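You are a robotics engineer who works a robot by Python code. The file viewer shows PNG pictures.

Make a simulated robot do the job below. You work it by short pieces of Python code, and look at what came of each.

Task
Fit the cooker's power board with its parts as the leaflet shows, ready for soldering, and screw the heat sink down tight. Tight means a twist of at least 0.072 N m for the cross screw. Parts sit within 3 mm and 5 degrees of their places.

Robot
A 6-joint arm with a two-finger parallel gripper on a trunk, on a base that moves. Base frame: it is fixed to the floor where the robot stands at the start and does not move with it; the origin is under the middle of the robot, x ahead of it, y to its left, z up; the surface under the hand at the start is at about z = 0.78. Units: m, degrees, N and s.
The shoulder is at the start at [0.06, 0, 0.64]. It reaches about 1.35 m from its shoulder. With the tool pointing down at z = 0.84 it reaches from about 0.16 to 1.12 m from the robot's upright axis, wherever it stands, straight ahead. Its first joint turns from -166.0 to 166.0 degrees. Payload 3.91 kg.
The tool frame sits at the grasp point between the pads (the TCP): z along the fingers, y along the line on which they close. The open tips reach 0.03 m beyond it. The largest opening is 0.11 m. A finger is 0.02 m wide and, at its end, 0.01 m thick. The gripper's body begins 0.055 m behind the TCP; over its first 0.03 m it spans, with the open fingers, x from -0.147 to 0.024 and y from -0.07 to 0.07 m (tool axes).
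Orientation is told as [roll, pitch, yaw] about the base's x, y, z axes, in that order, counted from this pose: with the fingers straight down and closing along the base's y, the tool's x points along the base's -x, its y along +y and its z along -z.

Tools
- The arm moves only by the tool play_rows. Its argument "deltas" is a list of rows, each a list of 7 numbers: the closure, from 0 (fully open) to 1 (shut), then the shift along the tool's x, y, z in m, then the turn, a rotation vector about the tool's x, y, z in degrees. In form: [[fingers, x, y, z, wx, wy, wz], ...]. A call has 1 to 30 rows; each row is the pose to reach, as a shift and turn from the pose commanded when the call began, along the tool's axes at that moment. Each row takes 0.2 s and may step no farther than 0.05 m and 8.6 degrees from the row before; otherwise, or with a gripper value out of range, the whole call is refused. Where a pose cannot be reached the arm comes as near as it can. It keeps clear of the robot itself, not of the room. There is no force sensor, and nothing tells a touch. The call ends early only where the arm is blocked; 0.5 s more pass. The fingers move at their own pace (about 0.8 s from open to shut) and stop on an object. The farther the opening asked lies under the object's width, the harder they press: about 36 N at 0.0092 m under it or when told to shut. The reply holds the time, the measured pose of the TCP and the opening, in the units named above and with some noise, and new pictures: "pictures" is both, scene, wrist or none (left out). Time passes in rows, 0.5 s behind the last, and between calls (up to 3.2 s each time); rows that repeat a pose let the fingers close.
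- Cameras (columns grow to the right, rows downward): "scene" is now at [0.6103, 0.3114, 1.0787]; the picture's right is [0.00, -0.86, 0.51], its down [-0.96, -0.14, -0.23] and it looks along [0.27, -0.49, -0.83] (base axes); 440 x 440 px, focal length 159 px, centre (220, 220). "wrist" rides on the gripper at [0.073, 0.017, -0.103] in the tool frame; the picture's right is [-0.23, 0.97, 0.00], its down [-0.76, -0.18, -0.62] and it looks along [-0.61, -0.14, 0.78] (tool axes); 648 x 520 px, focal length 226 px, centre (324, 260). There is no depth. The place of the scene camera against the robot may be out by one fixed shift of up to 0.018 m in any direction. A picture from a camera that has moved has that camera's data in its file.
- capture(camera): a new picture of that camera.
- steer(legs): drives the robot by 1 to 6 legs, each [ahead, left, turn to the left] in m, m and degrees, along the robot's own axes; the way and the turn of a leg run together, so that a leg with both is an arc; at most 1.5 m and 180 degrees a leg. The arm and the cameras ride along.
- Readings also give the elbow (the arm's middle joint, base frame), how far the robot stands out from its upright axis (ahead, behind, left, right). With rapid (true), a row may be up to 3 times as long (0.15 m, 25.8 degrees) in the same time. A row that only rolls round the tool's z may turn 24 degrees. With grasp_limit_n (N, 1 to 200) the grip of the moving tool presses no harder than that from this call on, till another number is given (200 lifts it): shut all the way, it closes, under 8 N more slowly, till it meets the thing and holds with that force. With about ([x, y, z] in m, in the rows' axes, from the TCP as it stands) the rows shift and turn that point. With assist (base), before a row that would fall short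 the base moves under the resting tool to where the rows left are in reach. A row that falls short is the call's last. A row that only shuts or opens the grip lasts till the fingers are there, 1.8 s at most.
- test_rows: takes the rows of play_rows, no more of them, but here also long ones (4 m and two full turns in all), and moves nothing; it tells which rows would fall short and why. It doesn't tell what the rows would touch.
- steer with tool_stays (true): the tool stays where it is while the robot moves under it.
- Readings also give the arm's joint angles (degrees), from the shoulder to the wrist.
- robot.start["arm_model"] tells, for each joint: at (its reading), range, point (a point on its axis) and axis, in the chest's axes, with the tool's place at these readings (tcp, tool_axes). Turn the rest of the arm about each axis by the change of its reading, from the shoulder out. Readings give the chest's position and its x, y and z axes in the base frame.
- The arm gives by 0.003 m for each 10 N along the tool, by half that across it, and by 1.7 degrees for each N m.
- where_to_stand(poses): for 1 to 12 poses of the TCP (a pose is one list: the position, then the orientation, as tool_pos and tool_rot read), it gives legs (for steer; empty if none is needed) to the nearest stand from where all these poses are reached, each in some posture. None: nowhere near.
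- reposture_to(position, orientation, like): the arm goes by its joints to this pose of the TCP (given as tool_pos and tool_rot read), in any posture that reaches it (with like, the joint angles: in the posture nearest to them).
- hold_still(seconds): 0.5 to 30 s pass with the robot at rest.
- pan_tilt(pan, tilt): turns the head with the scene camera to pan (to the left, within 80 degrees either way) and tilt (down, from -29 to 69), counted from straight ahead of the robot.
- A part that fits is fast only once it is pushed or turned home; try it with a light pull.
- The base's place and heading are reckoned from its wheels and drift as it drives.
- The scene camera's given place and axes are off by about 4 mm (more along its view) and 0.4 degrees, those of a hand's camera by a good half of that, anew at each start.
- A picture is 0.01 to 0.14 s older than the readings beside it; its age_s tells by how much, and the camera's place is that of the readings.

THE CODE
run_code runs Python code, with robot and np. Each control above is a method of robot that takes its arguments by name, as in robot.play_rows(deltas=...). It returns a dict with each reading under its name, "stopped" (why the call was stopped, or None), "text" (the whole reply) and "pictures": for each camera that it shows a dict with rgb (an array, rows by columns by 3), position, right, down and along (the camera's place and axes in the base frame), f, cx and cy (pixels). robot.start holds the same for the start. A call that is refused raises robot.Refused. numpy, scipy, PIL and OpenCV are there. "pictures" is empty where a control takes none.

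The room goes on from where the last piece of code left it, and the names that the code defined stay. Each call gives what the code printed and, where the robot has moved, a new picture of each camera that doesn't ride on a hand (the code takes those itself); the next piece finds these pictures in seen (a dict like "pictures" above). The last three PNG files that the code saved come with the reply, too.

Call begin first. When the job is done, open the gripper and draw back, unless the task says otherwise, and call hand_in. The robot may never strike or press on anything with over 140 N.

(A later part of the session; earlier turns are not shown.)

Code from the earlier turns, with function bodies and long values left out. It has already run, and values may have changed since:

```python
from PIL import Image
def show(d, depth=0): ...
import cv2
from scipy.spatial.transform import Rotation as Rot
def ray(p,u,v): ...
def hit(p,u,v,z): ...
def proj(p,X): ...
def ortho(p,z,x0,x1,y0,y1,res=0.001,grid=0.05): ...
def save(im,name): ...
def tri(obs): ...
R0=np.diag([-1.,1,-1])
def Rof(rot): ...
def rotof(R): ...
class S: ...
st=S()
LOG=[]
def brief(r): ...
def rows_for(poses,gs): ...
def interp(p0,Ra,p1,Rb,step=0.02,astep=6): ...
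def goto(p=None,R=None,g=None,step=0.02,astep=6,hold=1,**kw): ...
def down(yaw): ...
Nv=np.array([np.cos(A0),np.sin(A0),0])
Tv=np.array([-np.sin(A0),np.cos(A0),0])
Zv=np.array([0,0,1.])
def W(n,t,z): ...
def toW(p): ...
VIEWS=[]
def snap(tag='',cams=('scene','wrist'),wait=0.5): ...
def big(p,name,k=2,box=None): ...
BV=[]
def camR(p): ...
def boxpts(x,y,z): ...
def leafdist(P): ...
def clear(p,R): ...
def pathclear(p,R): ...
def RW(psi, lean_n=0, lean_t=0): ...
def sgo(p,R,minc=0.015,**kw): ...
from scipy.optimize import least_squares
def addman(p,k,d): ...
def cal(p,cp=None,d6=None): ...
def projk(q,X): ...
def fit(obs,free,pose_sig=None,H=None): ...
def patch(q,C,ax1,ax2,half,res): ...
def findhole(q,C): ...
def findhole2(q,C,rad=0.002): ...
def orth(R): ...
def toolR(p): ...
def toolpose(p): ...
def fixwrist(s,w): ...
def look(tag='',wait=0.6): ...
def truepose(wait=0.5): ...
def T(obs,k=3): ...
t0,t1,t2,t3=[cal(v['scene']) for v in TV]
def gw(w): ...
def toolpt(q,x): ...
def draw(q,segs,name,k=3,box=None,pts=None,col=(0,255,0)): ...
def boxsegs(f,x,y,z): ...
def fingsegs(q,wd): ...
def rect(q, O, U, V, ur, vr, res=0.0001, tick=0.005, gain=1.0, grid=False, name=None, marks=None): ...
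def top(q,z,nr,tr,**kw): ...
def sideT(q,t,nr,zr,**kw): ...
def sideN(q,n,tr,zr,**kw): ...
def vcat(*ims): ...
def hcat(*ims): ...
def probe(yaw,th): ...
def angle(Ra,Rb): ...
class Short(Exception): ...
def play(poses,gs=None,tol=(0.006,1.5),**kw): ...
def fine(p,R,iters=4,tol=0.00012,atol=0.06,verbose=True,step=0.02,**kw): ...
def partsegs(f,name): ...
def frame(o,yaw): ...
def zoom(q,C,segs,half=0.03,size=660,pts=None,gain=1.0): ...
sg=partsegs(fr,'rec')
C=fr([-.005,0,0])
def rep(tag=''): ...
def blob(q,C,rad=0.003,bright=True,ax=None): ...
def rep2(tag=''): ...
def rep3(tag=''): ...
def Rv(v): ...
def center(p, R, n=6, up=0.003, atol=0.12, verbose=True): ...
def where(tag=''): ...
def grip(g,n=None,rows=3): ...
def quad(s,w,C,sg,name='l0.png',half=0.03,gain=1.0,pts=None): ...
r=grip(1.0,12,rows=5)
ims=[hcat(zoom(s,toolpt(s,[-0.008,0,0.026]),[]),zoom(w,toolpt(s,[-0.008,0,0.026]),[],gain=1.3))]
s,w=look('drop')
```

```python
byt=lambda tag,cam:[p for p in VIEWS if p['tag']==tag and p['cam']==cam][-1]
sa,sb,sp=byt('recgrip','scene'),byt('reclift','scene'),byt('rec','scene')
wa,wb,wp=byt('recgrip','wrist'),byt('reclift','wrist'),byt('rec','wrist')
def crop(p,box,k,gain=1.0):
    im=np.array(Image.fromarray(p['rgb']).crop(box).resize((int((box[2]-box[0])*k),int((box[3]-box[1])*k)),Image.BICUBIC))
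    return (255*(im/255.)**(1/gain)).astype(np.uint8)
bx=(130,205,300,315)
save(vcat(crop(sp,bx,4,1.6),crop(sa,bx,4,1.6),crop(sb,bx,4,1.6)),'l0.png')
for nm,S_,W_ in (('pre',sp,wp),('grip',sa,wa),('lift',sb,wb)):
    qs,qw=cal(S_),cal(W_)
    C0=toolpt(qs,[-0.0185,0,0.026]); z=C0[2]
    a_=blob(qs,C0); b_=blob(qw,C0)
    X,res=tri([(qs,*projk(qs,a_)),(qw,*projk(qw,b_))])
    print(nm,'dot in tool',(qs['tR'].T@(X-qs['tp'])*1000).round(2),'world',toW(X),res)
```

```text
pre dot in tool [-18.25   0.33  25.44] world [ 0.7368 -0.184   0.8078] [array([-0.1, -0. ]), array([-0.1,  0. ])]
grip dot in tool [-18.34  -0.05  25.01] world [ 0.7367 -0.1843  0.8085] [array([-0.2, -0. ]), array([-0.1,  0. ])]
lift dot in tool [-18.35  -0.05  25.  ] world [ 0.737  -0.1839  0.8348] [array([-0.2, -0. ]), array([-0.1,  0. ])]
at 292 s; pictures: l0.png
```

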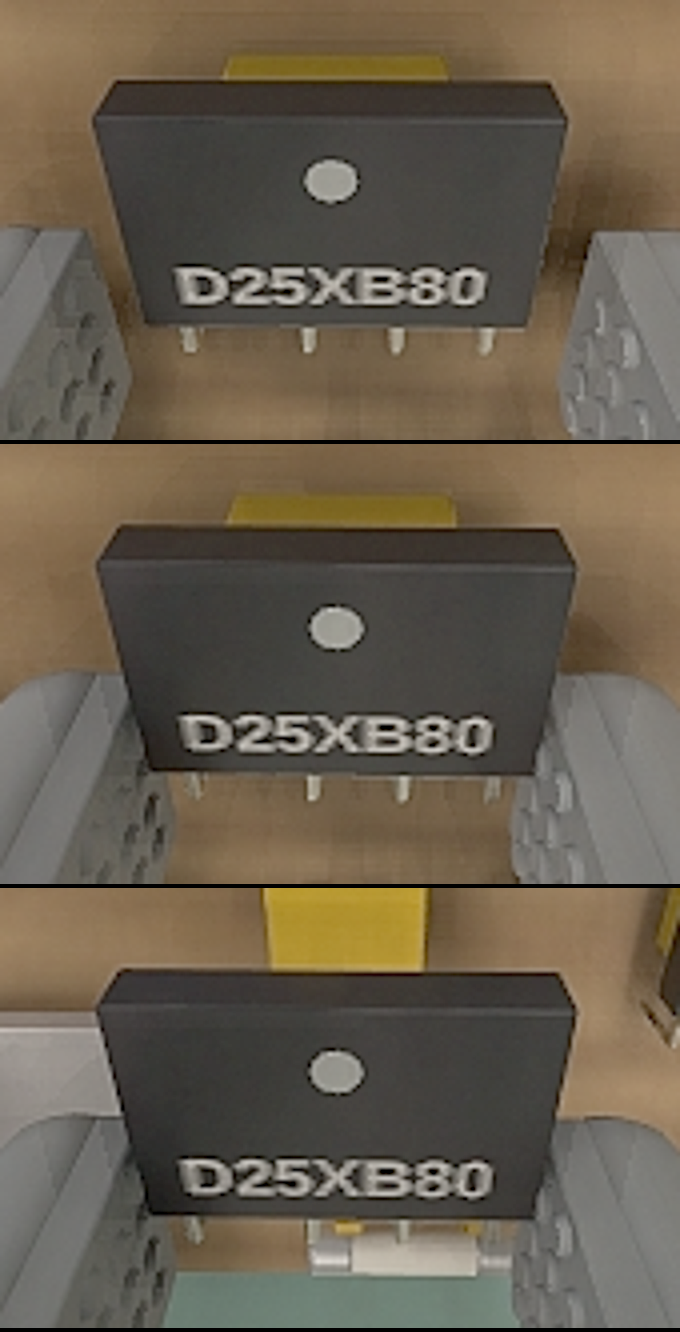

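```python
def sample(q,uv):
    g=q.get('_g')
    if g is None: g=q['_g']=q['rgb'].astype(np.float32)
    uv=np.asarray(uv,np.float32)
    return cv2.remap(g,uv[...,0]-0.5,uv[...,1]-0.5,cv2.INTER_CUBIC)
def edge_meas(q,a,b,n=10,rng=2.0,mode='edge',trim=0.12,thr=8):
    # returns list of (s, uv measured, normal)
    out=[]; ss=np.linspace(trim,1-trim,n); P=a+ss[:,None]*(b-a); uv=projk(q,P); d=projk(q,b)-projk(q,a)
    if np.linalg.norm(d)<2: return out
    d/=np.linalg.norm(d); nr=np.array([-d[1],d[0]]); o=np.arange(-rng-1,rng+1.01,0.1)
    Hh,Ww=q['rgb'].shape[:2]
    for s_,c in zip(ss,uv):
        if c.min()<4 or c[0]>Ww-4 or c[1]>Hh-4: continue
        pts=c+o[None,:,None]*nr+np.array([-0.7,0,0.7])[:,None,None]*d
        pr=sample(q,pts).mean(0)
        if mode=='edge': sc=np.linalg.norm(pr[10:]-pr[:-10],axis=1); oo=o[5:-5]
        else:
            g=pr.mean(1); sc=(g[10:-10]-(g[20:]+g[:-20])/2)*(1 if mode=='bright' else -1); oo=o[10:-10]
        m=np.abs(oo)<=rng; j=np.argmax(np.where(m,sc,-1e9))
        if sc[j]<thr or abs(oo[j])>rng-0.05: continue
        lo=max(0,j-8); wv=np.clip(sc[lo:j+9]-0.6*sc[j],0,None); off=(wv*oo[lo:j+9]).sum()/wv.sum()
        out.append((s_,c+off*nr,nr))
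    return out
def fit_model(build,x0,sig,iters=4,rng=(3,2,1.5,1.2),verbose=True):
    # build(x) -> list of (q,a,b,mode)
    x=np.array(x0,float); sig=np.array(sig,float)
    for it in range(iters):
        E=build(x); ms=[edge_meas(q,a,b,rng=rng[min(it,len(rng)-1)],mode=m) for q,a,b,m in E]
        def res(y):
            out=[]
            for (q,a,b,m),mm in zip(build(y),ms):
                if not mm: continue
                s_=np.array([k[0] for k in mm]); uv=np.array([k[1] for k in mm]); nr=mm[0][2]
                out.append((projk(q,a+s_[:,None]*(b-a))-uv)@nr/0.25)
            return np.concatenate(out+[(y-x0)/sig])
        sol=least_squares(res,x,loss='soft_l1',x_scale=sig); x=sol.x
    e=sol.fun[:-len(x)]*0.25
    if verbose: print('fit n',len(e),'med px',np.median(abs(e)).round(2))
    return x
def pose6(x):  # n,t,z, yaw, pitch(about part y), roll(about part x) in the work frame
    R=Rot.from_euler('z',19+x[3],degrees=True).as_matrix()@Rot.from_euler('y',x[4],degrees=True).as_matrix()@Rot.from_euler('x',x[5],degrees=True).as_matrix()
    o=W(*x[:3]); return lambda y:o+R@np.asarray(y,float)
def box_edges(q,f,xr,yr,zr,sil_only=False,skip=()):
    # edges of a box that the camera can see
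    rs=(xr,yr,zr); ctr=f([np.mean(r_) for r_ in rs]); vis={}
    for ax in range(3):
        for j in range(2):
            c=[np.mean(r_) for r_ in rs]; c[ax]=rs[ax][j]; c=f(c); nn=c-ctr; nn/=np.linalg.norm(nn); v=q['position']-c
            vis[ax,j]=(v@nn)/np.linalg.norm(v)
    out=[]
    for ax in range(3):
        o1,o2=[k for k in range(3) if k!=ax]
        for i in range(2):
            for j in range(2):
                v1,v2=vis[o1,i]>0,vis[o2,j]>0
                if not(v1 or v2): continue
                if v1 and v2 and (sil_only or min(vis[o1,i],vis[o2,j])<0.35): continue
                a=[0,0,0];a[o1]=rs[o1][i];a[o2]=rs[o2][j]; b=list(a); a[ax]=rs[ax][0]; b[ax]=rs[ax][1]
                out.append((q,f(a),f(b),'edge'))
    return out
D1=(s,w)
sgo(W(0.64,-0.068,0.86),RW(0)); D2=look('drop2')
print(toW(hit(D1[0],677/3,478/3,0.7845)))
def b_(x):
    f=pose6([x[0],x[1],x[2],x[3],0,0]); return sum([box_edges(q,f,(-x[4]/2,x[4]/2),(-x[5]/2,x[5]/2),(-0.0045,0),True) for q in D1+D2],[])
c=toW(hit(D1[0],677/3,478/3,0.7845))
x=fit_model(b_,[c[0],c[1],0.7845,1.5,0.02,0.03],[.003,.003,.003,5,.001,.001]); print(x)
f=pose6([*x[:4],0,0]); sg=boxsegs(f,(-.01,.01),(-.015,.015),(0,-.0045))
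quad(*D2,f([0,0,0]),sg); xrec=x
```

```text
[ 0.6439 -0.0701  0.7845]
fit n 200 med px 0.12
[ 0.6435 -0.07    0.7847  3.0923  0.0197  0.0299]
at 293 s; pictures: scene, l0.png
```

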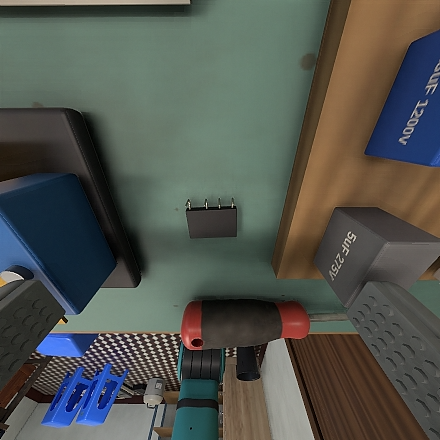

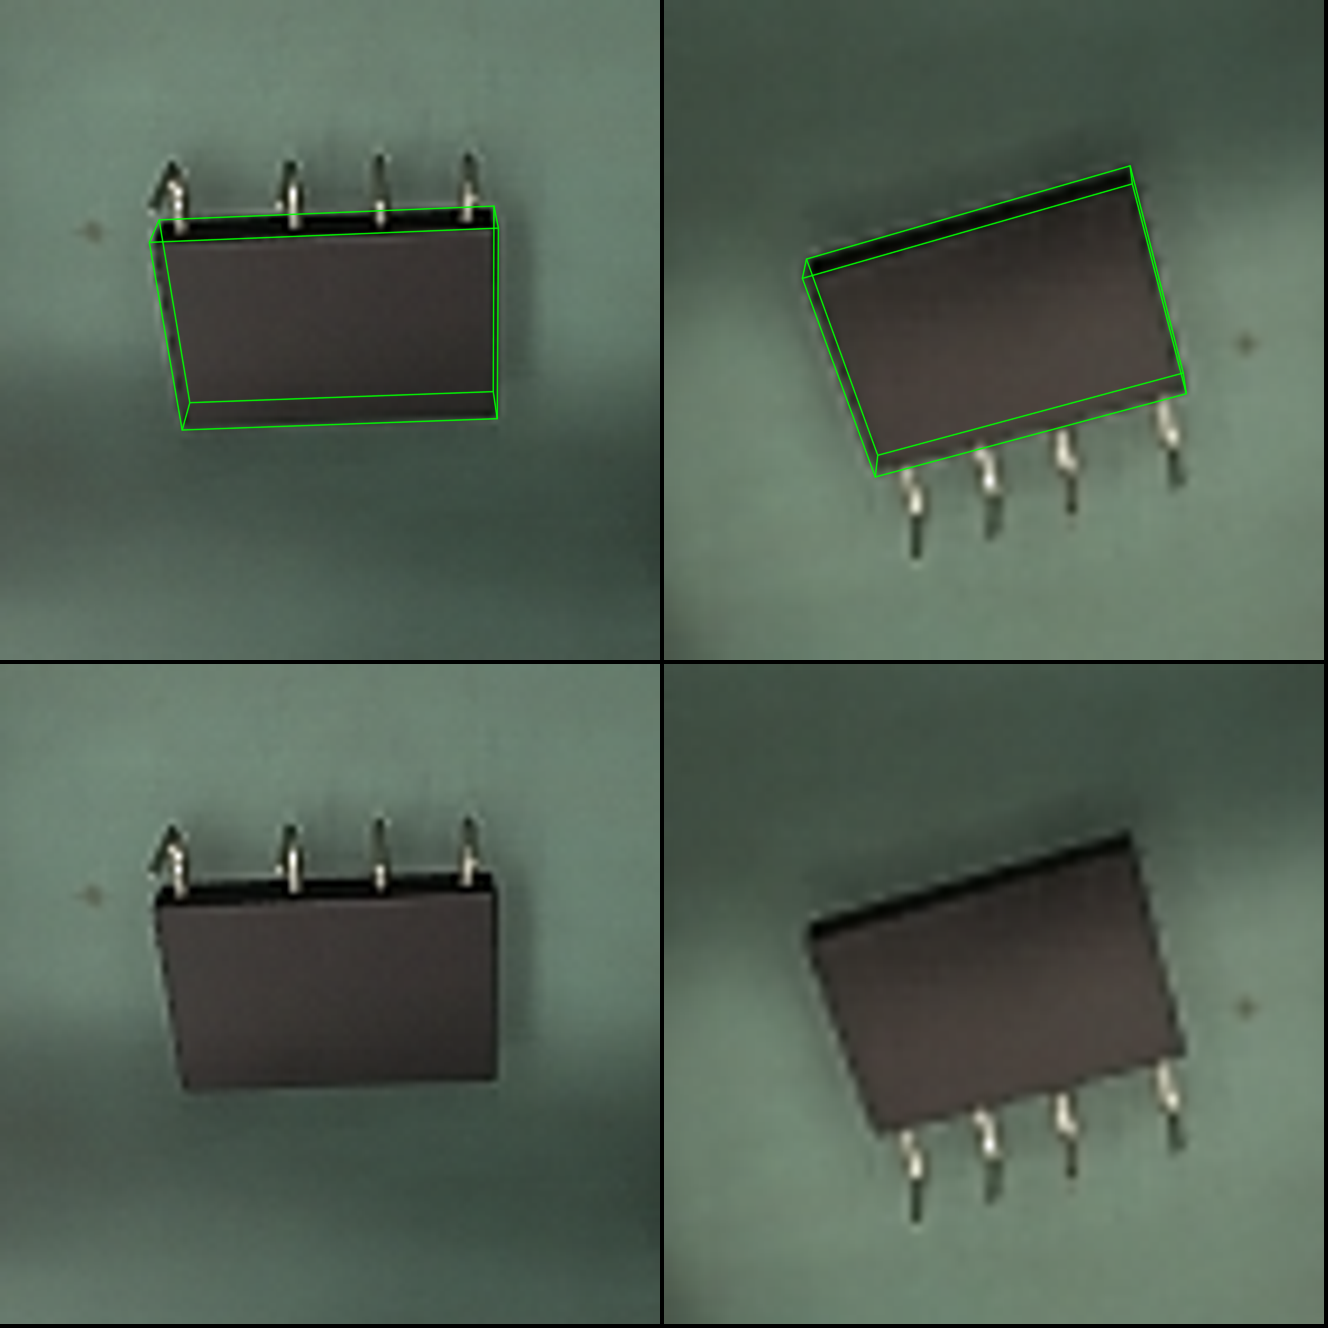

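```python
print('edge',toW(hit(t0,660/3,879/3,0.78)),toW(hit(t0,660/3,850/3,0.78)),toW(hit(cal(BV[2]['scene']),100/3,1010/3,0.78)))
print('speck',T([(t2,734,21),(t3,734,303)]),T([(t2,1170,239),(t3,1168,523)]),T([(t2,111,903),(t1,112,629),(t0,150,351)]))
def test(poses):
    r=robot.test_rows(deltas=rows_for(poses,[st.g]*len(poses))); return r['text']
for t_ in (0.05,0.2,0.32,0.42):
    ps=[(W(0.54,t_,0.88),RW(0))]+[(W(0.52,t_,0.80),RW(0,-a_)) for a_ in (0,30,60,75,90)]
    print(t_,test(ps))
```

```text
edge [ 0.4998 -0.1956  0.78  ] [ 0.5081 -0.1956  0.78  ] [0.4962 0.3905 0.78  ]
speck (array([ 0.9046, -0.227 ,  0.7795]), 0.2) (array([ 0.8411, -0.3504,  0.78  ]), 0.1) (array([ 0.6514, -0.0481,  0.7797]), 0.3)
0.05 would fall short: row 4, 5, 6 (row 4: joint 3 at its end (1 is at the shoulder); short by 0.001 m and 7.0 degrees; no clear posture reaches the last pose from here; it does with the base -0.2 m ahead and 0.0 to the left; with assist the robot looks for a place from which the rows are in reach)
0.2 would fall short: row 5, 6 (row 5: joint 3 at its end (1 is at the shoulder); short by 0.002 m and 5.0 degrees; no clear posture reaches the last pose from here; it does with the base -0.1 m ahead and 0.0 to the left; it does with the tool turned by [-3.0, 10.0, -11.0] degrees about the base axes; with assist the robot looks for a place from which the rows are in reach)
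0.32 every row is in reach
0.42 every row is in reach
at 293 s; pictures: scene
```

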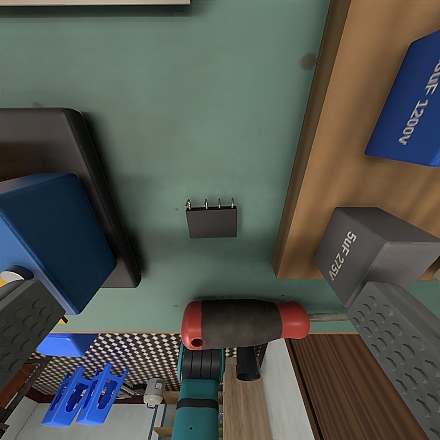

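```python
_play_old=play
def play(poses,gs=None,**kw):
    r=_play_old(poses,gs,**kw); LOG.append((r['t'],r['width'],toW(np.array(r['tool_pos'])))); return r
fr=pose6([*xrec[:4],0,0]); G=fr([0.002,0,0]); G[2]=0.84
r=goto(g=gw(0.040),hold=4)
center(G,RW(xrec[3]),n=4)
G[2]=0.8103; goto(G,step=0.004); where()
r=grip(1.0,20,rows=5)
s,w=look('g2'); C=toolpt(s,[0,0,0.026]); ims=[hcat(zoom(s,C,[],gain=1.5),zoom(w,C,[],gain=1.5))]
goto(G+Zv*0.015,step=0.003)
robot.hold_still(seconds=5)
s,w=look('g2lift'); print(s['width']); C=toolpt(s,[0,0,0.026]); ims+=[hcat(zoom(s,C,[],gain=1.5),zoom(w,C,[],gain=1.5))]
save(vcat(*ims),'l0.png')
```

```text
bias [-0.24 -0.72 -0.16] [-0.14  0.04  0.07] sd [0.11 0.31 0.2 ] [0.05 0.11 0.12]
  final [-0.45 -0.59  0.25] [ 0.14  0.06 -0.14] tries 10
 true [ 0.6457 -0.0696  0.8109] err [0.16 0.26 0.65] rot [ 0.15  0.06 -0.15] w 0.0397
width 0.0288 None
0.0288
at 333 s; pictures: scene, l0.png
```

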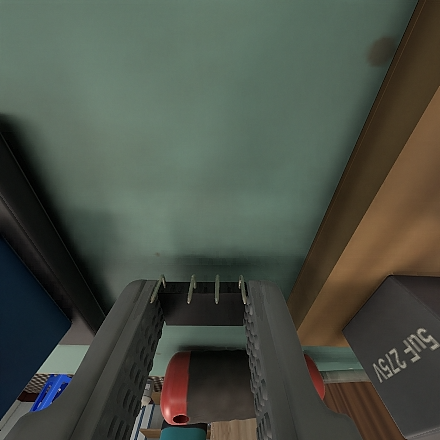

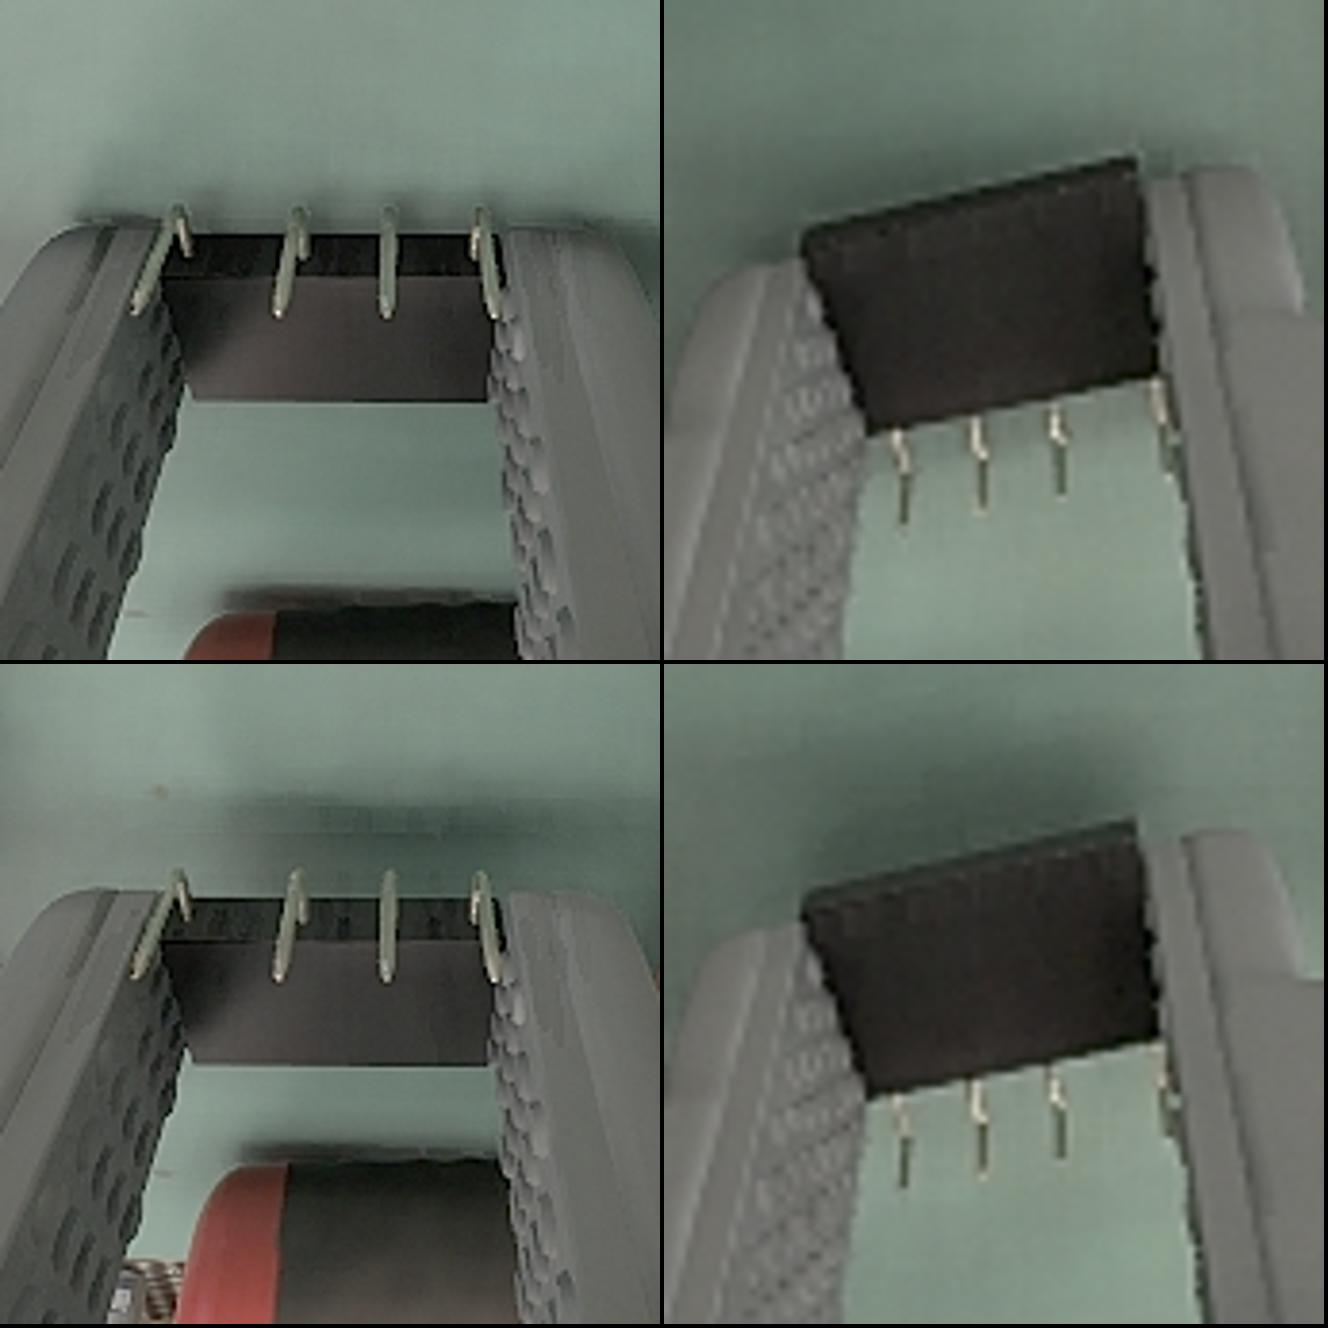

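```python
def carry(pts,R=None,wmin=0.002,step=0.012,astep=5):
    for q in pts:
        if isinstance(q,tuple): p_,R_=q
        else: p_,R_=q,(st.R if R is None else R)
        r=sgo(p_,R_,step=step,astep=astep,minc=0.01)
        print(' at',toW(np.array(r['tool_pos'])).round(3),'w',r['width'])
        assert r['width']>wmin,'part lost'
    return r
carry([W(0.645,-0.07,0.875),W(0.565,-0.02,0.875),W(0.565,0.02,0.855),W(0.565,0.15,0.855),W(0.565,0.30,0.855),W(0.565,0.40,0.855)],RW(0),wmin=0.02)
s,w=look('g2b'); 
sgo(W(0.55,0.40,0.855),RW(0,-30),astep=5)
s2,w2=look('g2c'); print(s2['width'])
big(s,'l0.png',2); big(w2,'l1.png',1.5)
```

```text
at [ 0.644 -0.07   0.876] w 0.0288
 at [ 0.566 -0.019  0.875] w 0.0288
 at [0.566 0.02  0.856] w 0.0288
 at [0.566 0.15  0.856] w 0.0288
 at [0.565 0.301 0.856] w 0.0288
 at [0.566 0.401 0.856] w 0.0288
0.0288
at 349 s; pictures: scene, l0.png, l1.png
```

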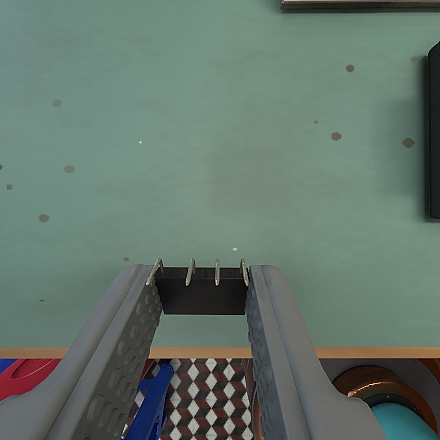

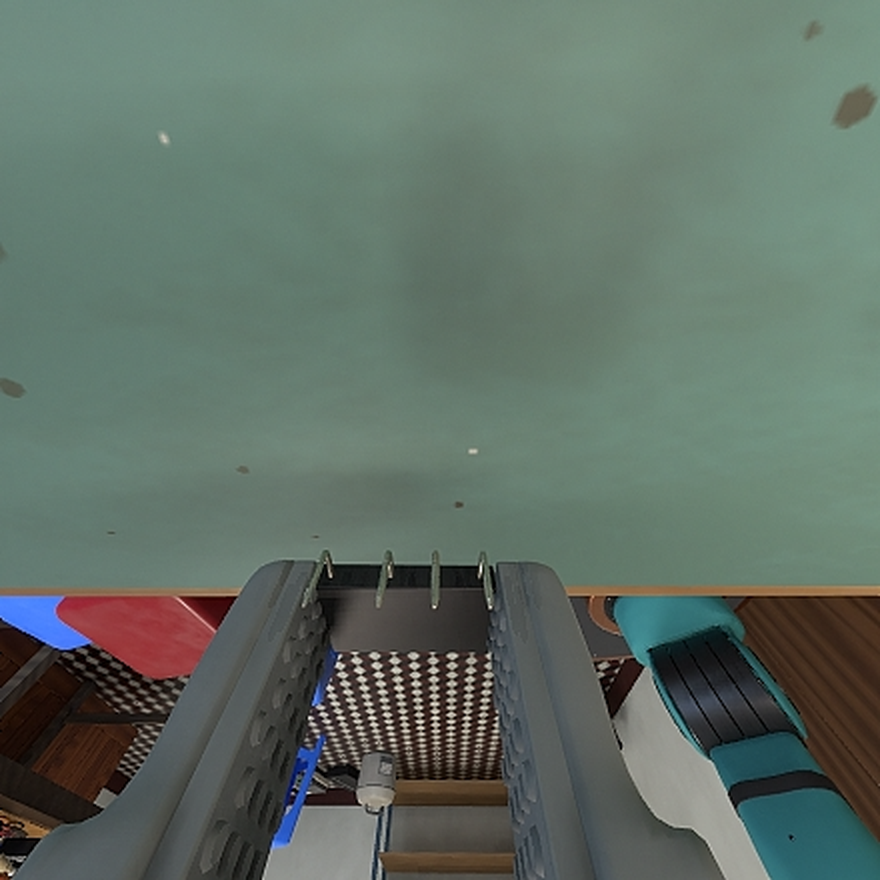

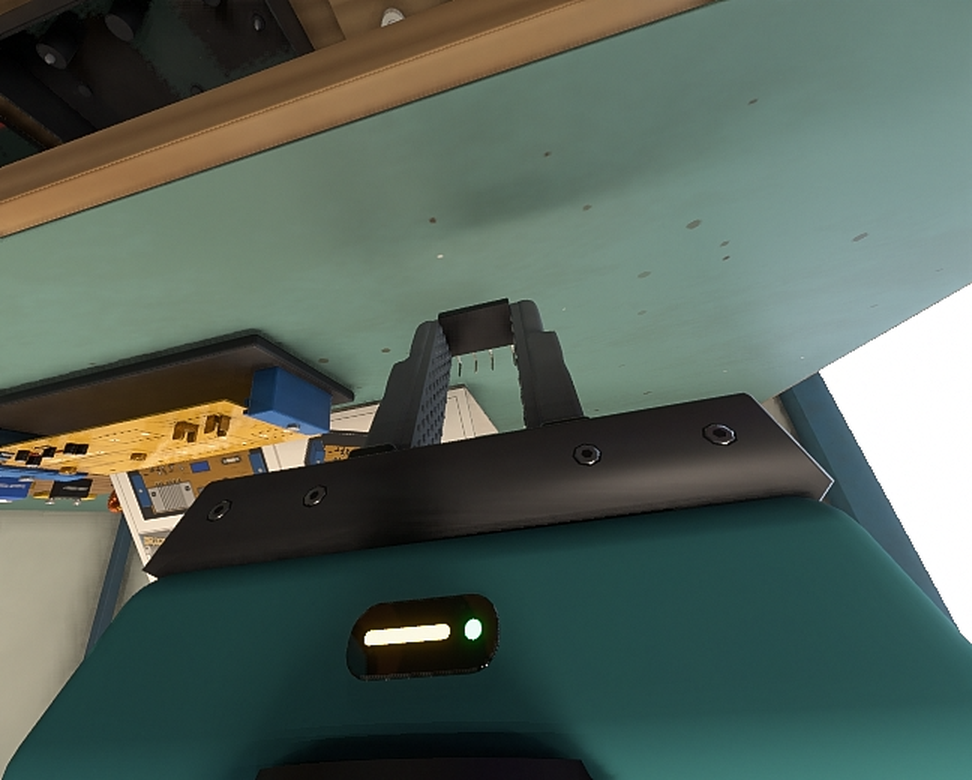

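```python
ps=[(W(0.515,0.40,0.84),RW(0,-a_)) for a_ in (45,60,75,90)]+[(W(0.515,0.40,0.7925),RW(0,-90))]
print(test(ps))
carry([(W(0.53,0.40,0.85),RW(0,-50)),(W(0.515,0.40,0.83),RW(0,-75)),(W(0.515,0.40,0.815),RW(0,-90))],wmin=0.02)
center(W(0.515,0.40,0.802),RW(0,-90),n=4,atol=0.3)
s,w=look('stand'); print(st.last['joint angles'],s['pt'])
fh=lambda y:toolpt(s,np.array([0.0022,0,0.0262])+np.array([1,1,-1])*np.asarray(y))
sg=boxsegs(fh,(-.01,.01),(-.015,.015),(0,-.0045))
quad(s,w,fh([0,0,0]),sg)
```

```text
every row is in reach
 at [0.531 0.4   0.851] w 0.0288
 at [0.516 0.4   0.83 ] w 0.0288
 at [0.514 0.4   0.816] w 0.0288
  bias [0.1  0.47 0.71] [ 0.04 -0.01 -0.04] sd [0.08 0.21 0.05] [0.09 0.13 0.02]
  final [-0.6  -0.22  0.02] [-0.16 -0.21 -0.02] tries 1
[-78.0, 8.2, 0.0, 136.0, -116.1, 72.8, 148.3] [0.0, 30.1]
at 362 s; pictures: scene, l0.png
```

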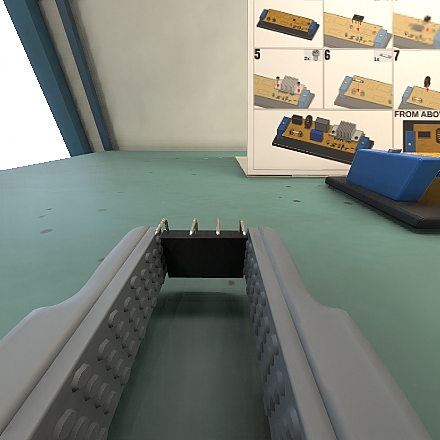

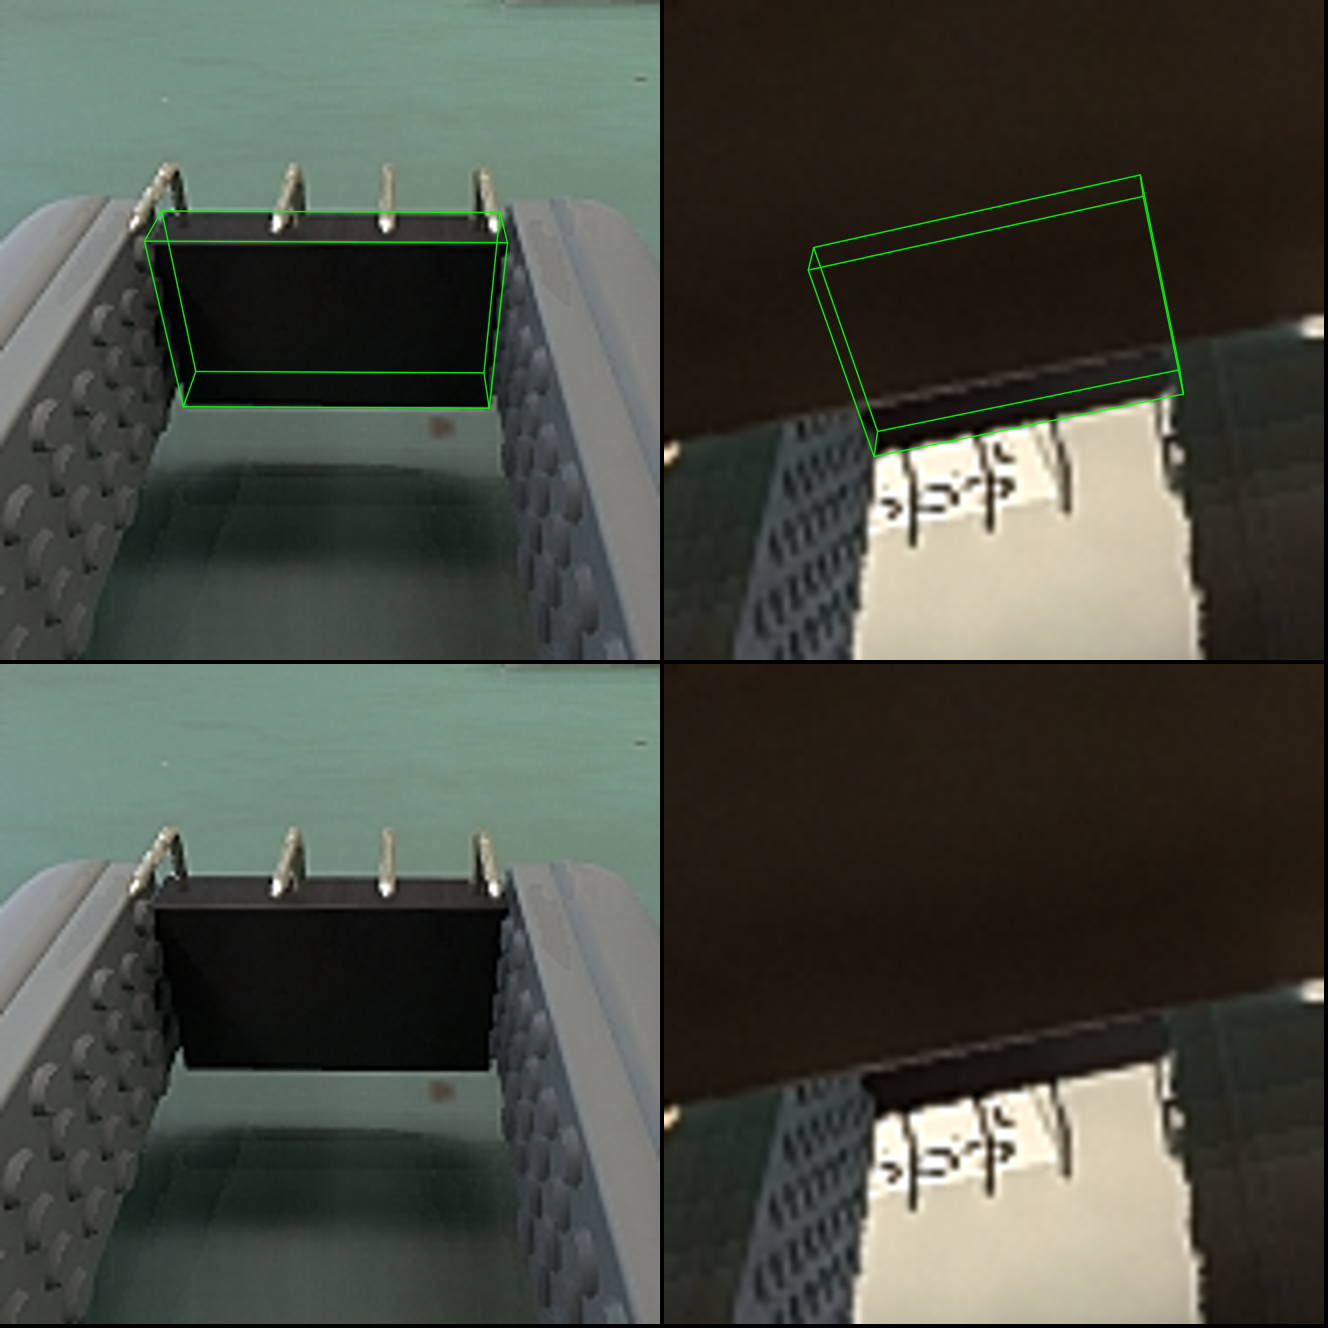

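```python
goto(W(0.515,0.40,0.7922),step=0.002); where()
grip(gw(0.046),rows=5)
goto(W(0.515,0.40,0.84),step=0.005)
sgo(W(0.53,0.40,0.86),RW(0,-45),astep=8)
sgo(W(0.5475,0.40,0.855),RW(0),astep=8)
s,w=look('standing')
fs=lambda y:W(0.5435,0.40,0.79)+np.asarray(y)@np.array([Zv,Tv,Nv])
sg=boxsegs(fs,(-.01,.01),(-.015,.015),(-.00225,.00225))
quad(s,w,fs([0,0,0]),sg)
```

```text
true [0.5144 0.3998 0.7924] err [-0.61 -0.21  0.22] rot [-0.16 -0.21 -0.01] w 0.0288
width 0.0461 None
at 372 s; pictures: scene, l0.png
```

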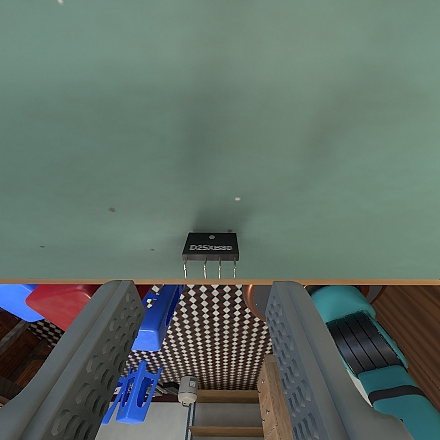

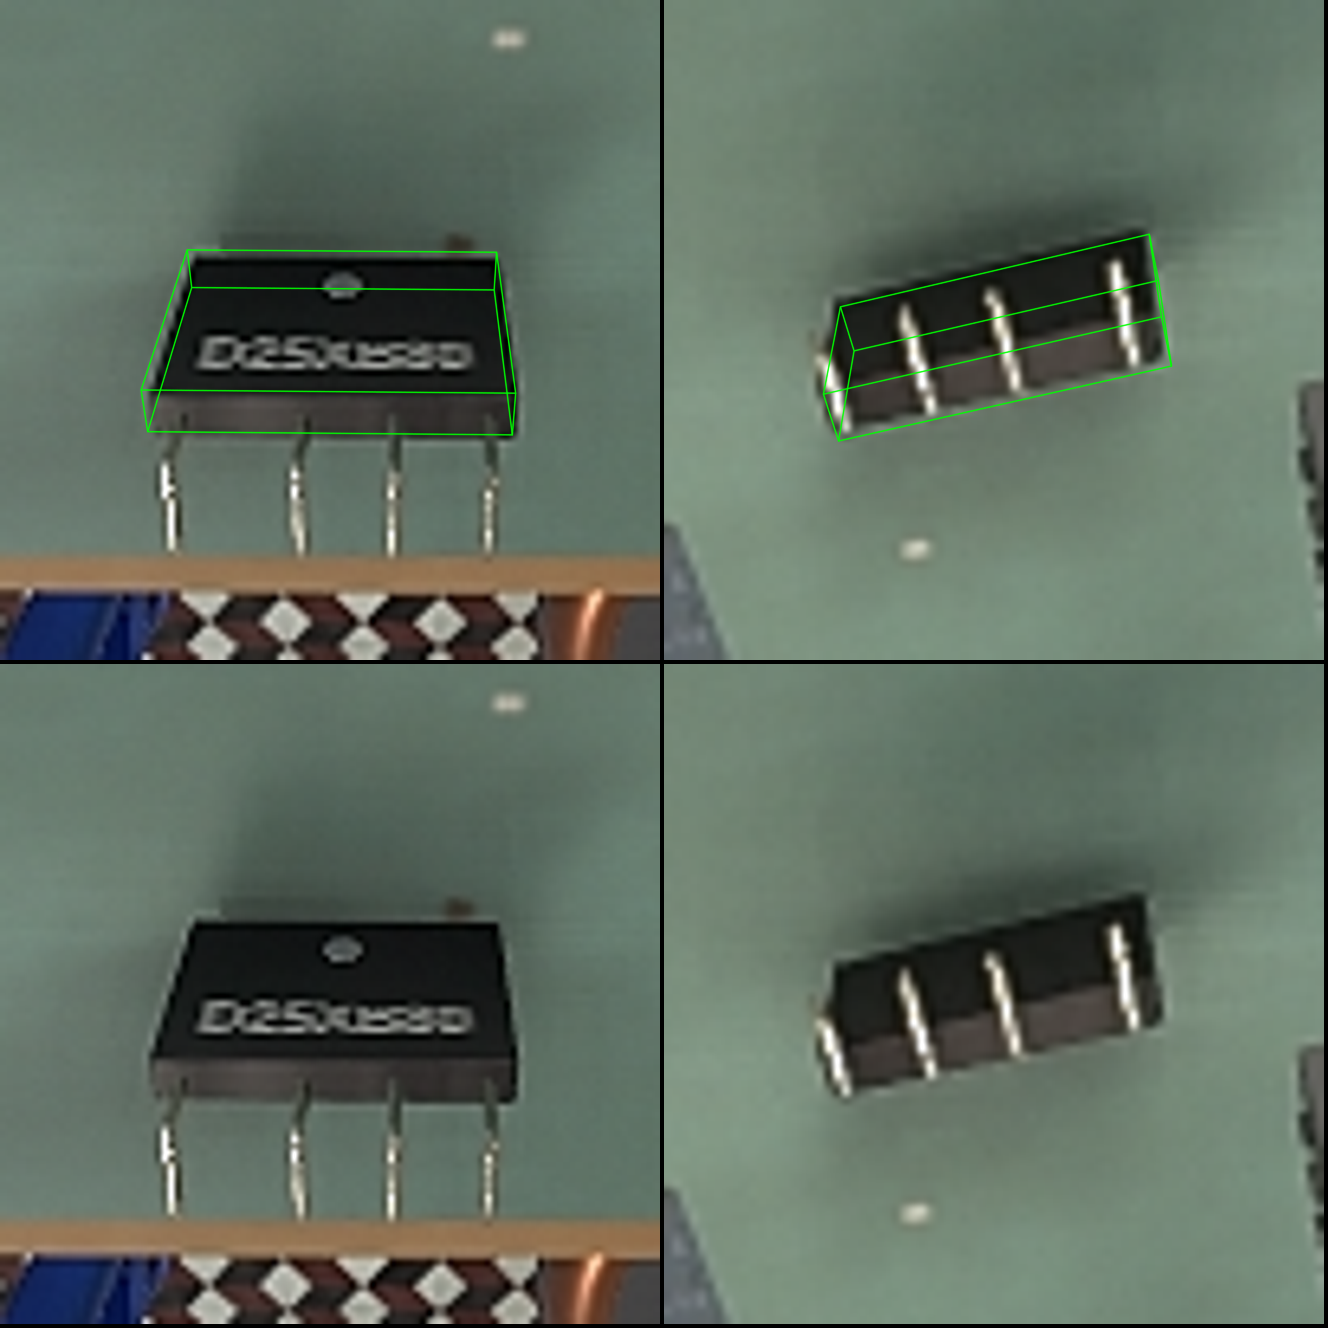

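```python
center(W(0.5468,0.3996,0.845),RW(0),n=4,atol=0.3)
goto(W(0.5468,0.3996,0.8147),step=0.004); where()
grip(1.0,20,rows=5)
carry([(W(0.5468,0.3996,0.83),RW(0)),(W(0.54,0.40,0.83),RW(0,-40)),(W(0.54,0.40,0.815),RW(0,-75))],wmin=0.02)
center(W(0.54,0.40,0.807),RW(0,-75),n=4,atol=0.3)
goto(W(0.54,0.40,0.798),step=0.002); where()
s,w=look('x'); C=toolpt(s,[0.004,0,0.025]); im1=zoom(s,C,[])
grip(gw(0.046),rows=5)
goto(W(0.54,0.40,0.84),step=0.005)
sgo(W(0.55,0.40,0.85),RW(0,-15),astep=8)
s,w=look('upright'); C=W(0.562,0.40,0.786)
save(vcat(im1,hcat(zoom(s,C,[]),zoom(w,C,[]))),'l0.png')
```

```text
bias [-0.22 -0.42  0.14] [ 0.13  0.04 -0.02] sd [0.06 0.04 0.06] [0.08 0.14 0.01]
  final [-0.03  0.73  0.25] [-0.07  0.16 -0.03] tries 1
 true [0.5471 0.4001 0.8155] err [0.31 0.51 0.85] rot [-0.06  0.16 -0.03] w 0.0461
width 0.029 None
 at [0.547 0.398 0.83 ] w 0.029
 at [0.539 0.4   0.831] w 0.029
 at [0.54  0.4   0.816] w 0.029
  bias [-0.12  0.09 -0.14] [-0.15 -0.01  0.09] sd [0.06 0.2  0.24] [0.14 0.17 0.04]
  final [-0.08  0.37  0.33] [ 0.04 -0.28  0.01] tries 1
 true [0.5399 0.4005 0.7985] err [-0.06  0.46  0.53] rot [ 0.02 -0.27  0.02] w 0.029
width 0.0463 None
at 407 s; pictures: scene, l0.png
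```

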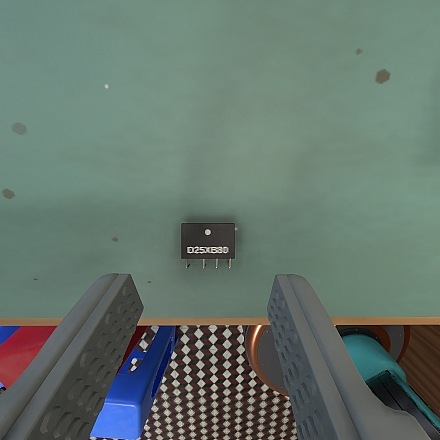

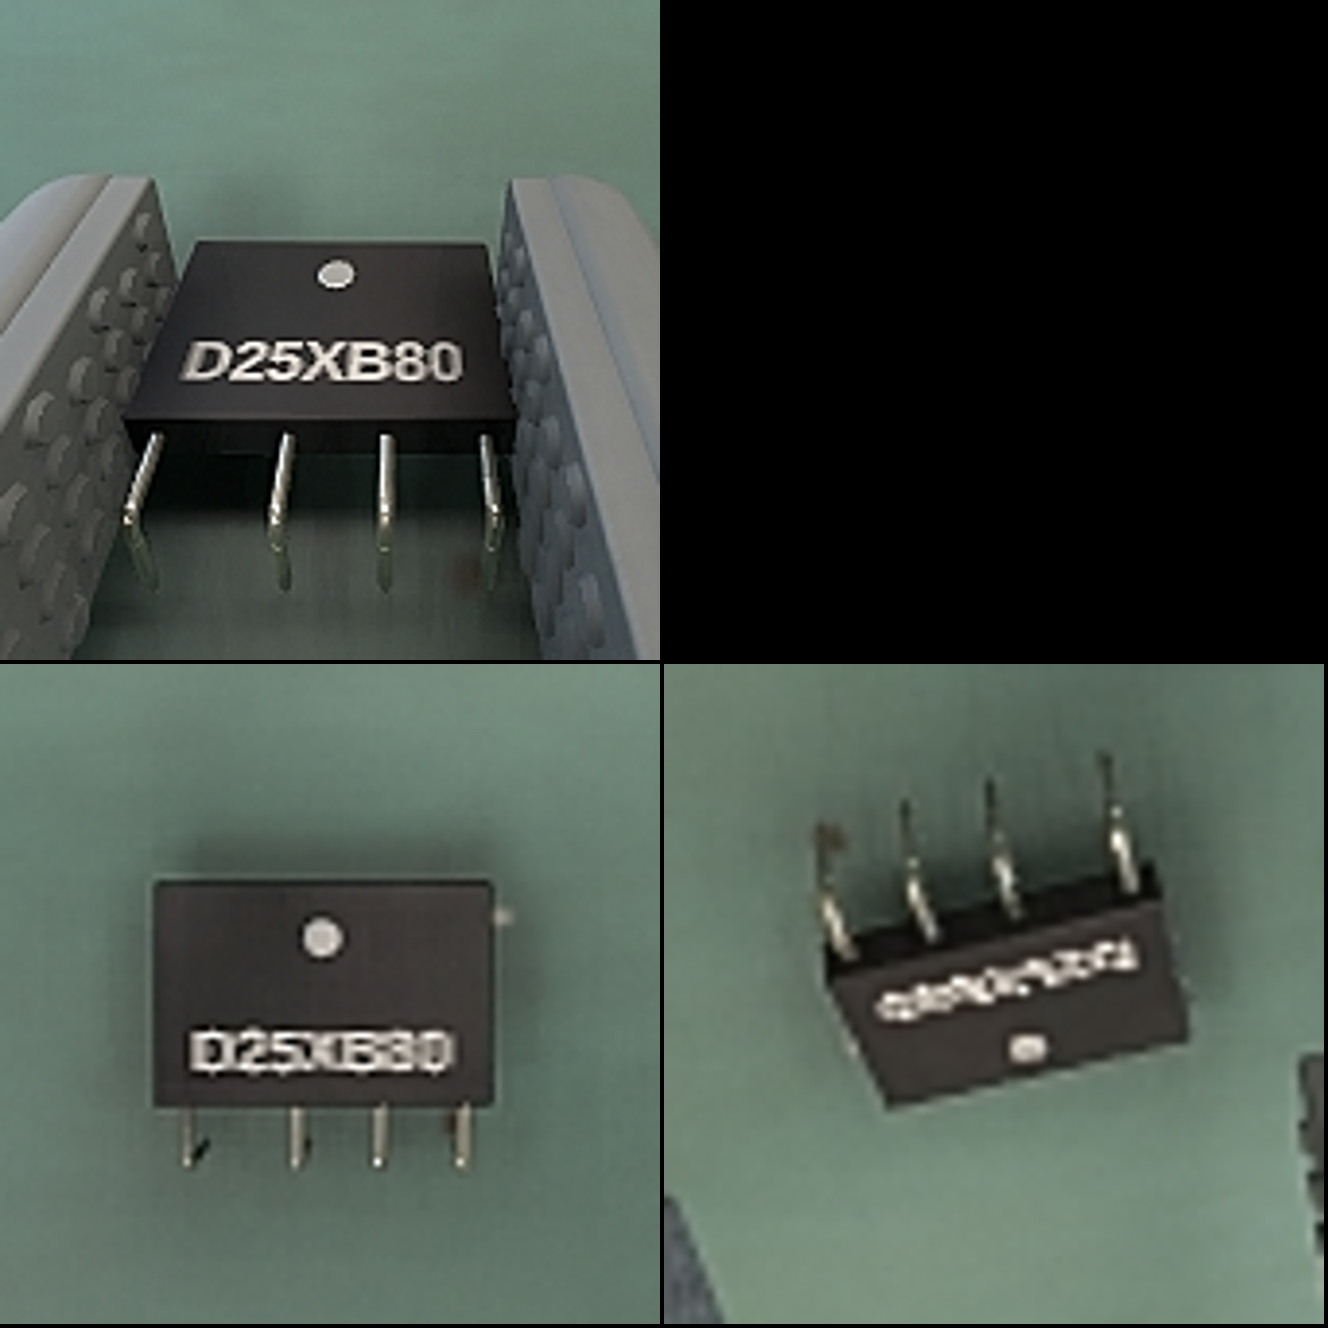

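```python
U1=(s,w)
sgo(W(0.585,0.40,0.84),RW(0,15),astep=8); U2=look('upright')
DIM=dict(rec=(0.0197,0.0299,0.0045),igbt=(0.0208,0.0158,0.0045))
def b_(x):
    f=pose6(x); return sum([box_edges(q,f,(-.00985,.00985),(-.01495,.01495),(-0.0045,0),True) for q in U1+U2],[])
c=toW(hit(U1[0],208,241,0.787)); print(c)
x=fit_model(b_,[c[0],c[1],0.787,0,15,0],[.003,.003,.003,5,5,3]); print(x)
f=pose6(x); xrec=x; sg=partsegs(f,'rec')
print('back bottom',toW(f([.01,0,-.0045])),'leg tip',toW(f([-.016,0,-.0115])))
C=f([-.003,0,-.002])
save(vcat(hcat(zoom(U1[0],C,sg,.025),zoom(U1[1],C,sg,.025)),hcat(zoom(U2[0],C,sg,.025),zoom(U2[1],C,sg,.025))),'l0.png')
```

```text
[0.563 0.401 0.787]
fit n 218 med px 0.18
[ 0.563   0.4011  0.7871  0.0885 15.2891  0.3606]
back bottom [0.5714 0.4011 0.7801] leg tip [0.5445 0.4011 0.7802]
at 409 s; pictures: scene, l0.png
```

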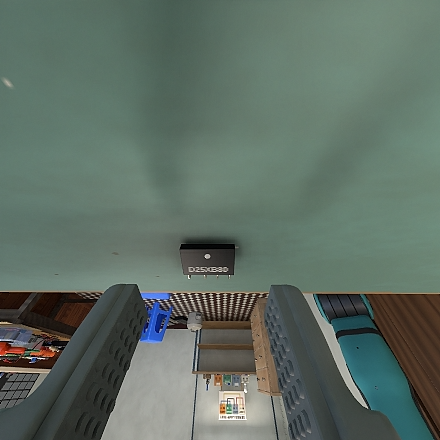

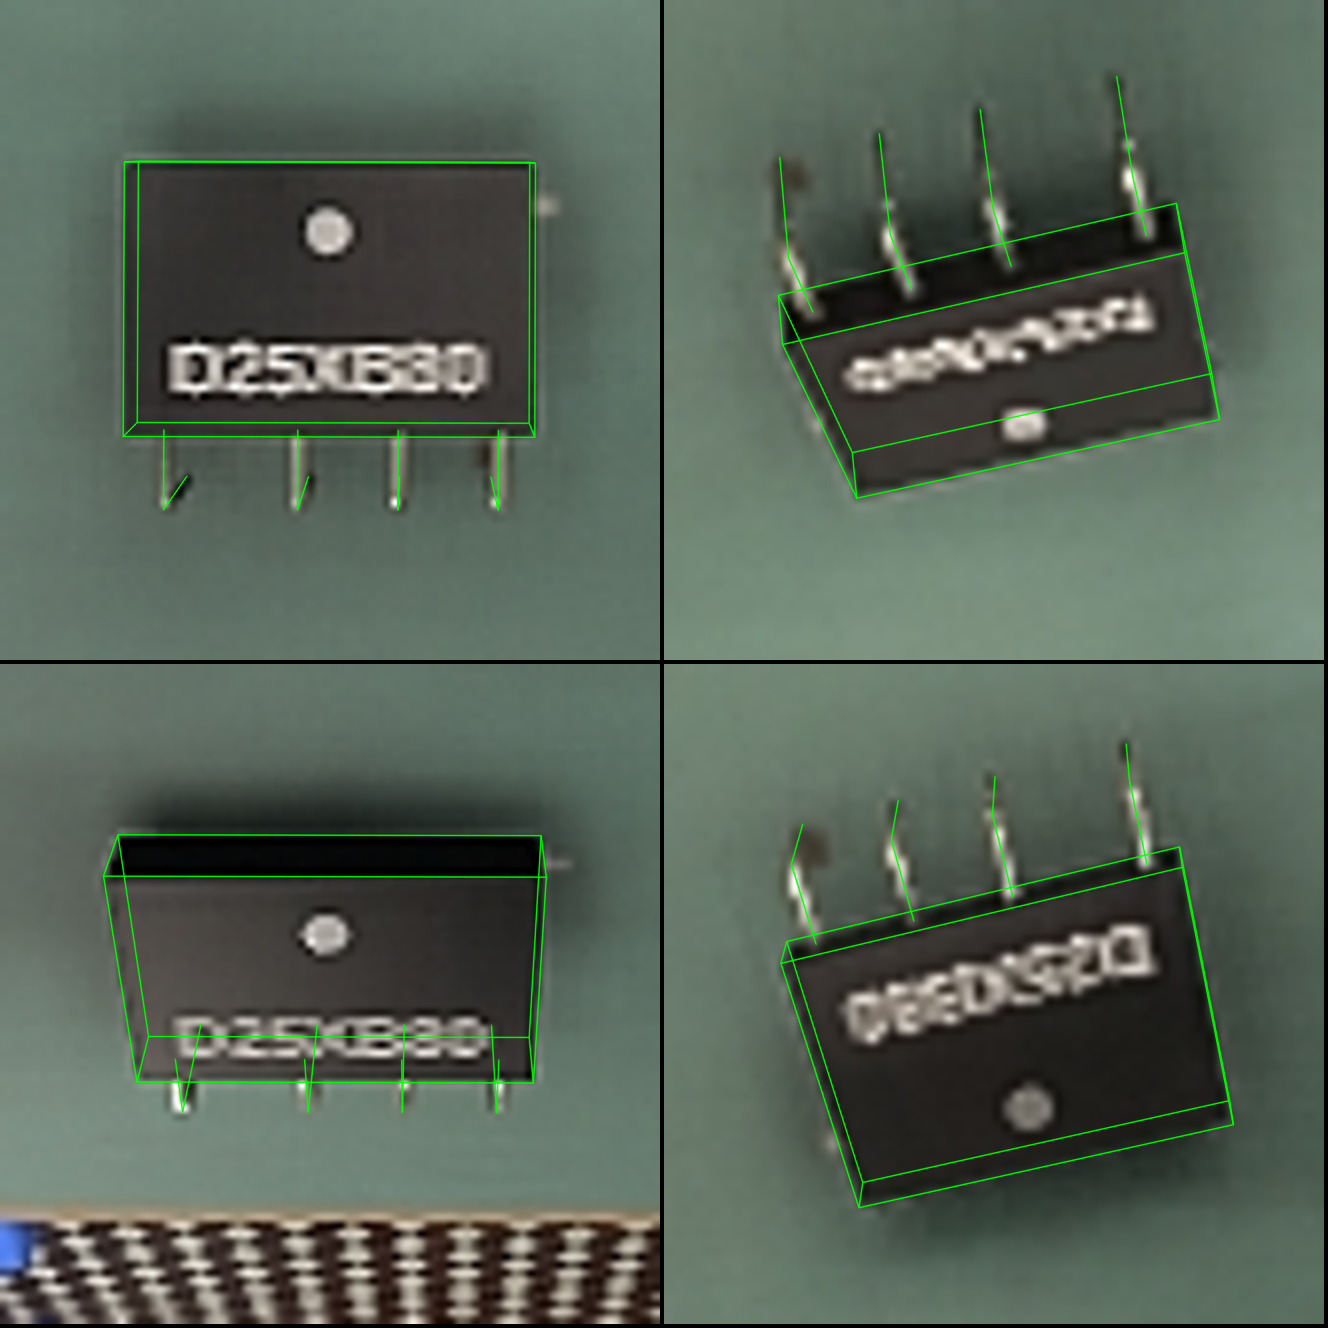

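```python
Rg=RW(0.09,15.2); G=f([-0.003,0,-0.0038])-Rg[:,2]*0.0297
center(G-Rg[:,2]*0.016,Rg,n=4,atol=0.2)
grip(gw(0.038),rows=3)
goto(G,step=0.003); tp,tR=where()
print('tip depth below top face',(f([0,0,0])-(tp+tR[:,2]*0.0297))@(-Rg[:,2]))
grip(1.0,20,rows=5)
carry([(G+Zv*0.012,Rg),(W(0.565,0.40,0.84),RW(0)),W(0.565,0.32,0.86),W(0.565,0.18,0.865),W(0.565,0.075,0.875)],RW(0),wmin=0.02)
carry([W(0.565,0.075,0.885),W(0.6494,0.0733,0.885),W(0.6494,0.0733,0.868)],RW(0.57),wmin=0.02)
s,w=look('rechover')
def inhand(q,x):  # part frame given in the tool: x=(x,y,z of the top-face centre, yaw, pitch, roll); part x = -tool x, part z = -tool z
    R=q['tR']@R0@Rot.from_euler('zyx',x[3:6],degrees=True).as_matrix(); o=toolpt(q,x[:3]); return lambda y:o+R@np.asarray(y,float)
xh=np.array([-0.003,0,0.0259,0,0,0]); fh=inhand(s,xh)
quad(s,w,fh([-.005,0,-.003]),partsegs(fh,'rec'))
```

```text
bias [ 0.1  -0.09  0.42] [ 0.04  0.   -0.11] sd [0.23 0.37 0.22] [0.09 0.12 0.06]
  final [0.48 0.37 0.26] [ 0.05 -0.18 -0.02] tries 5
width 0.0376 None
 true [0.5669 0.4011 0.8129] err [0.01 0.06 0.08] rot [ 0.02 -0.1  -0.01] w 0.0376
tip depth below top face 0.0037160538877944265
width 0.0289 None
 at [0.565 0.4   0.826] w 0.0289
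 at [0.566 0.401 0.841] w 0.0289
 at [0.566 0.322 0.86 ] w 0.0289
 at [0.565 0.18  0.864] w 0.0289
 at [0.565 0.075 0.874] w 0.0289
 at [0.566 0.074 0.886] w 0.0289
 at [0.649 0.072 0.885] w 0.0289
 at [0.65  0.074 0.868] w 0.0289
at 442 s; pictures: scene, l0.png
```

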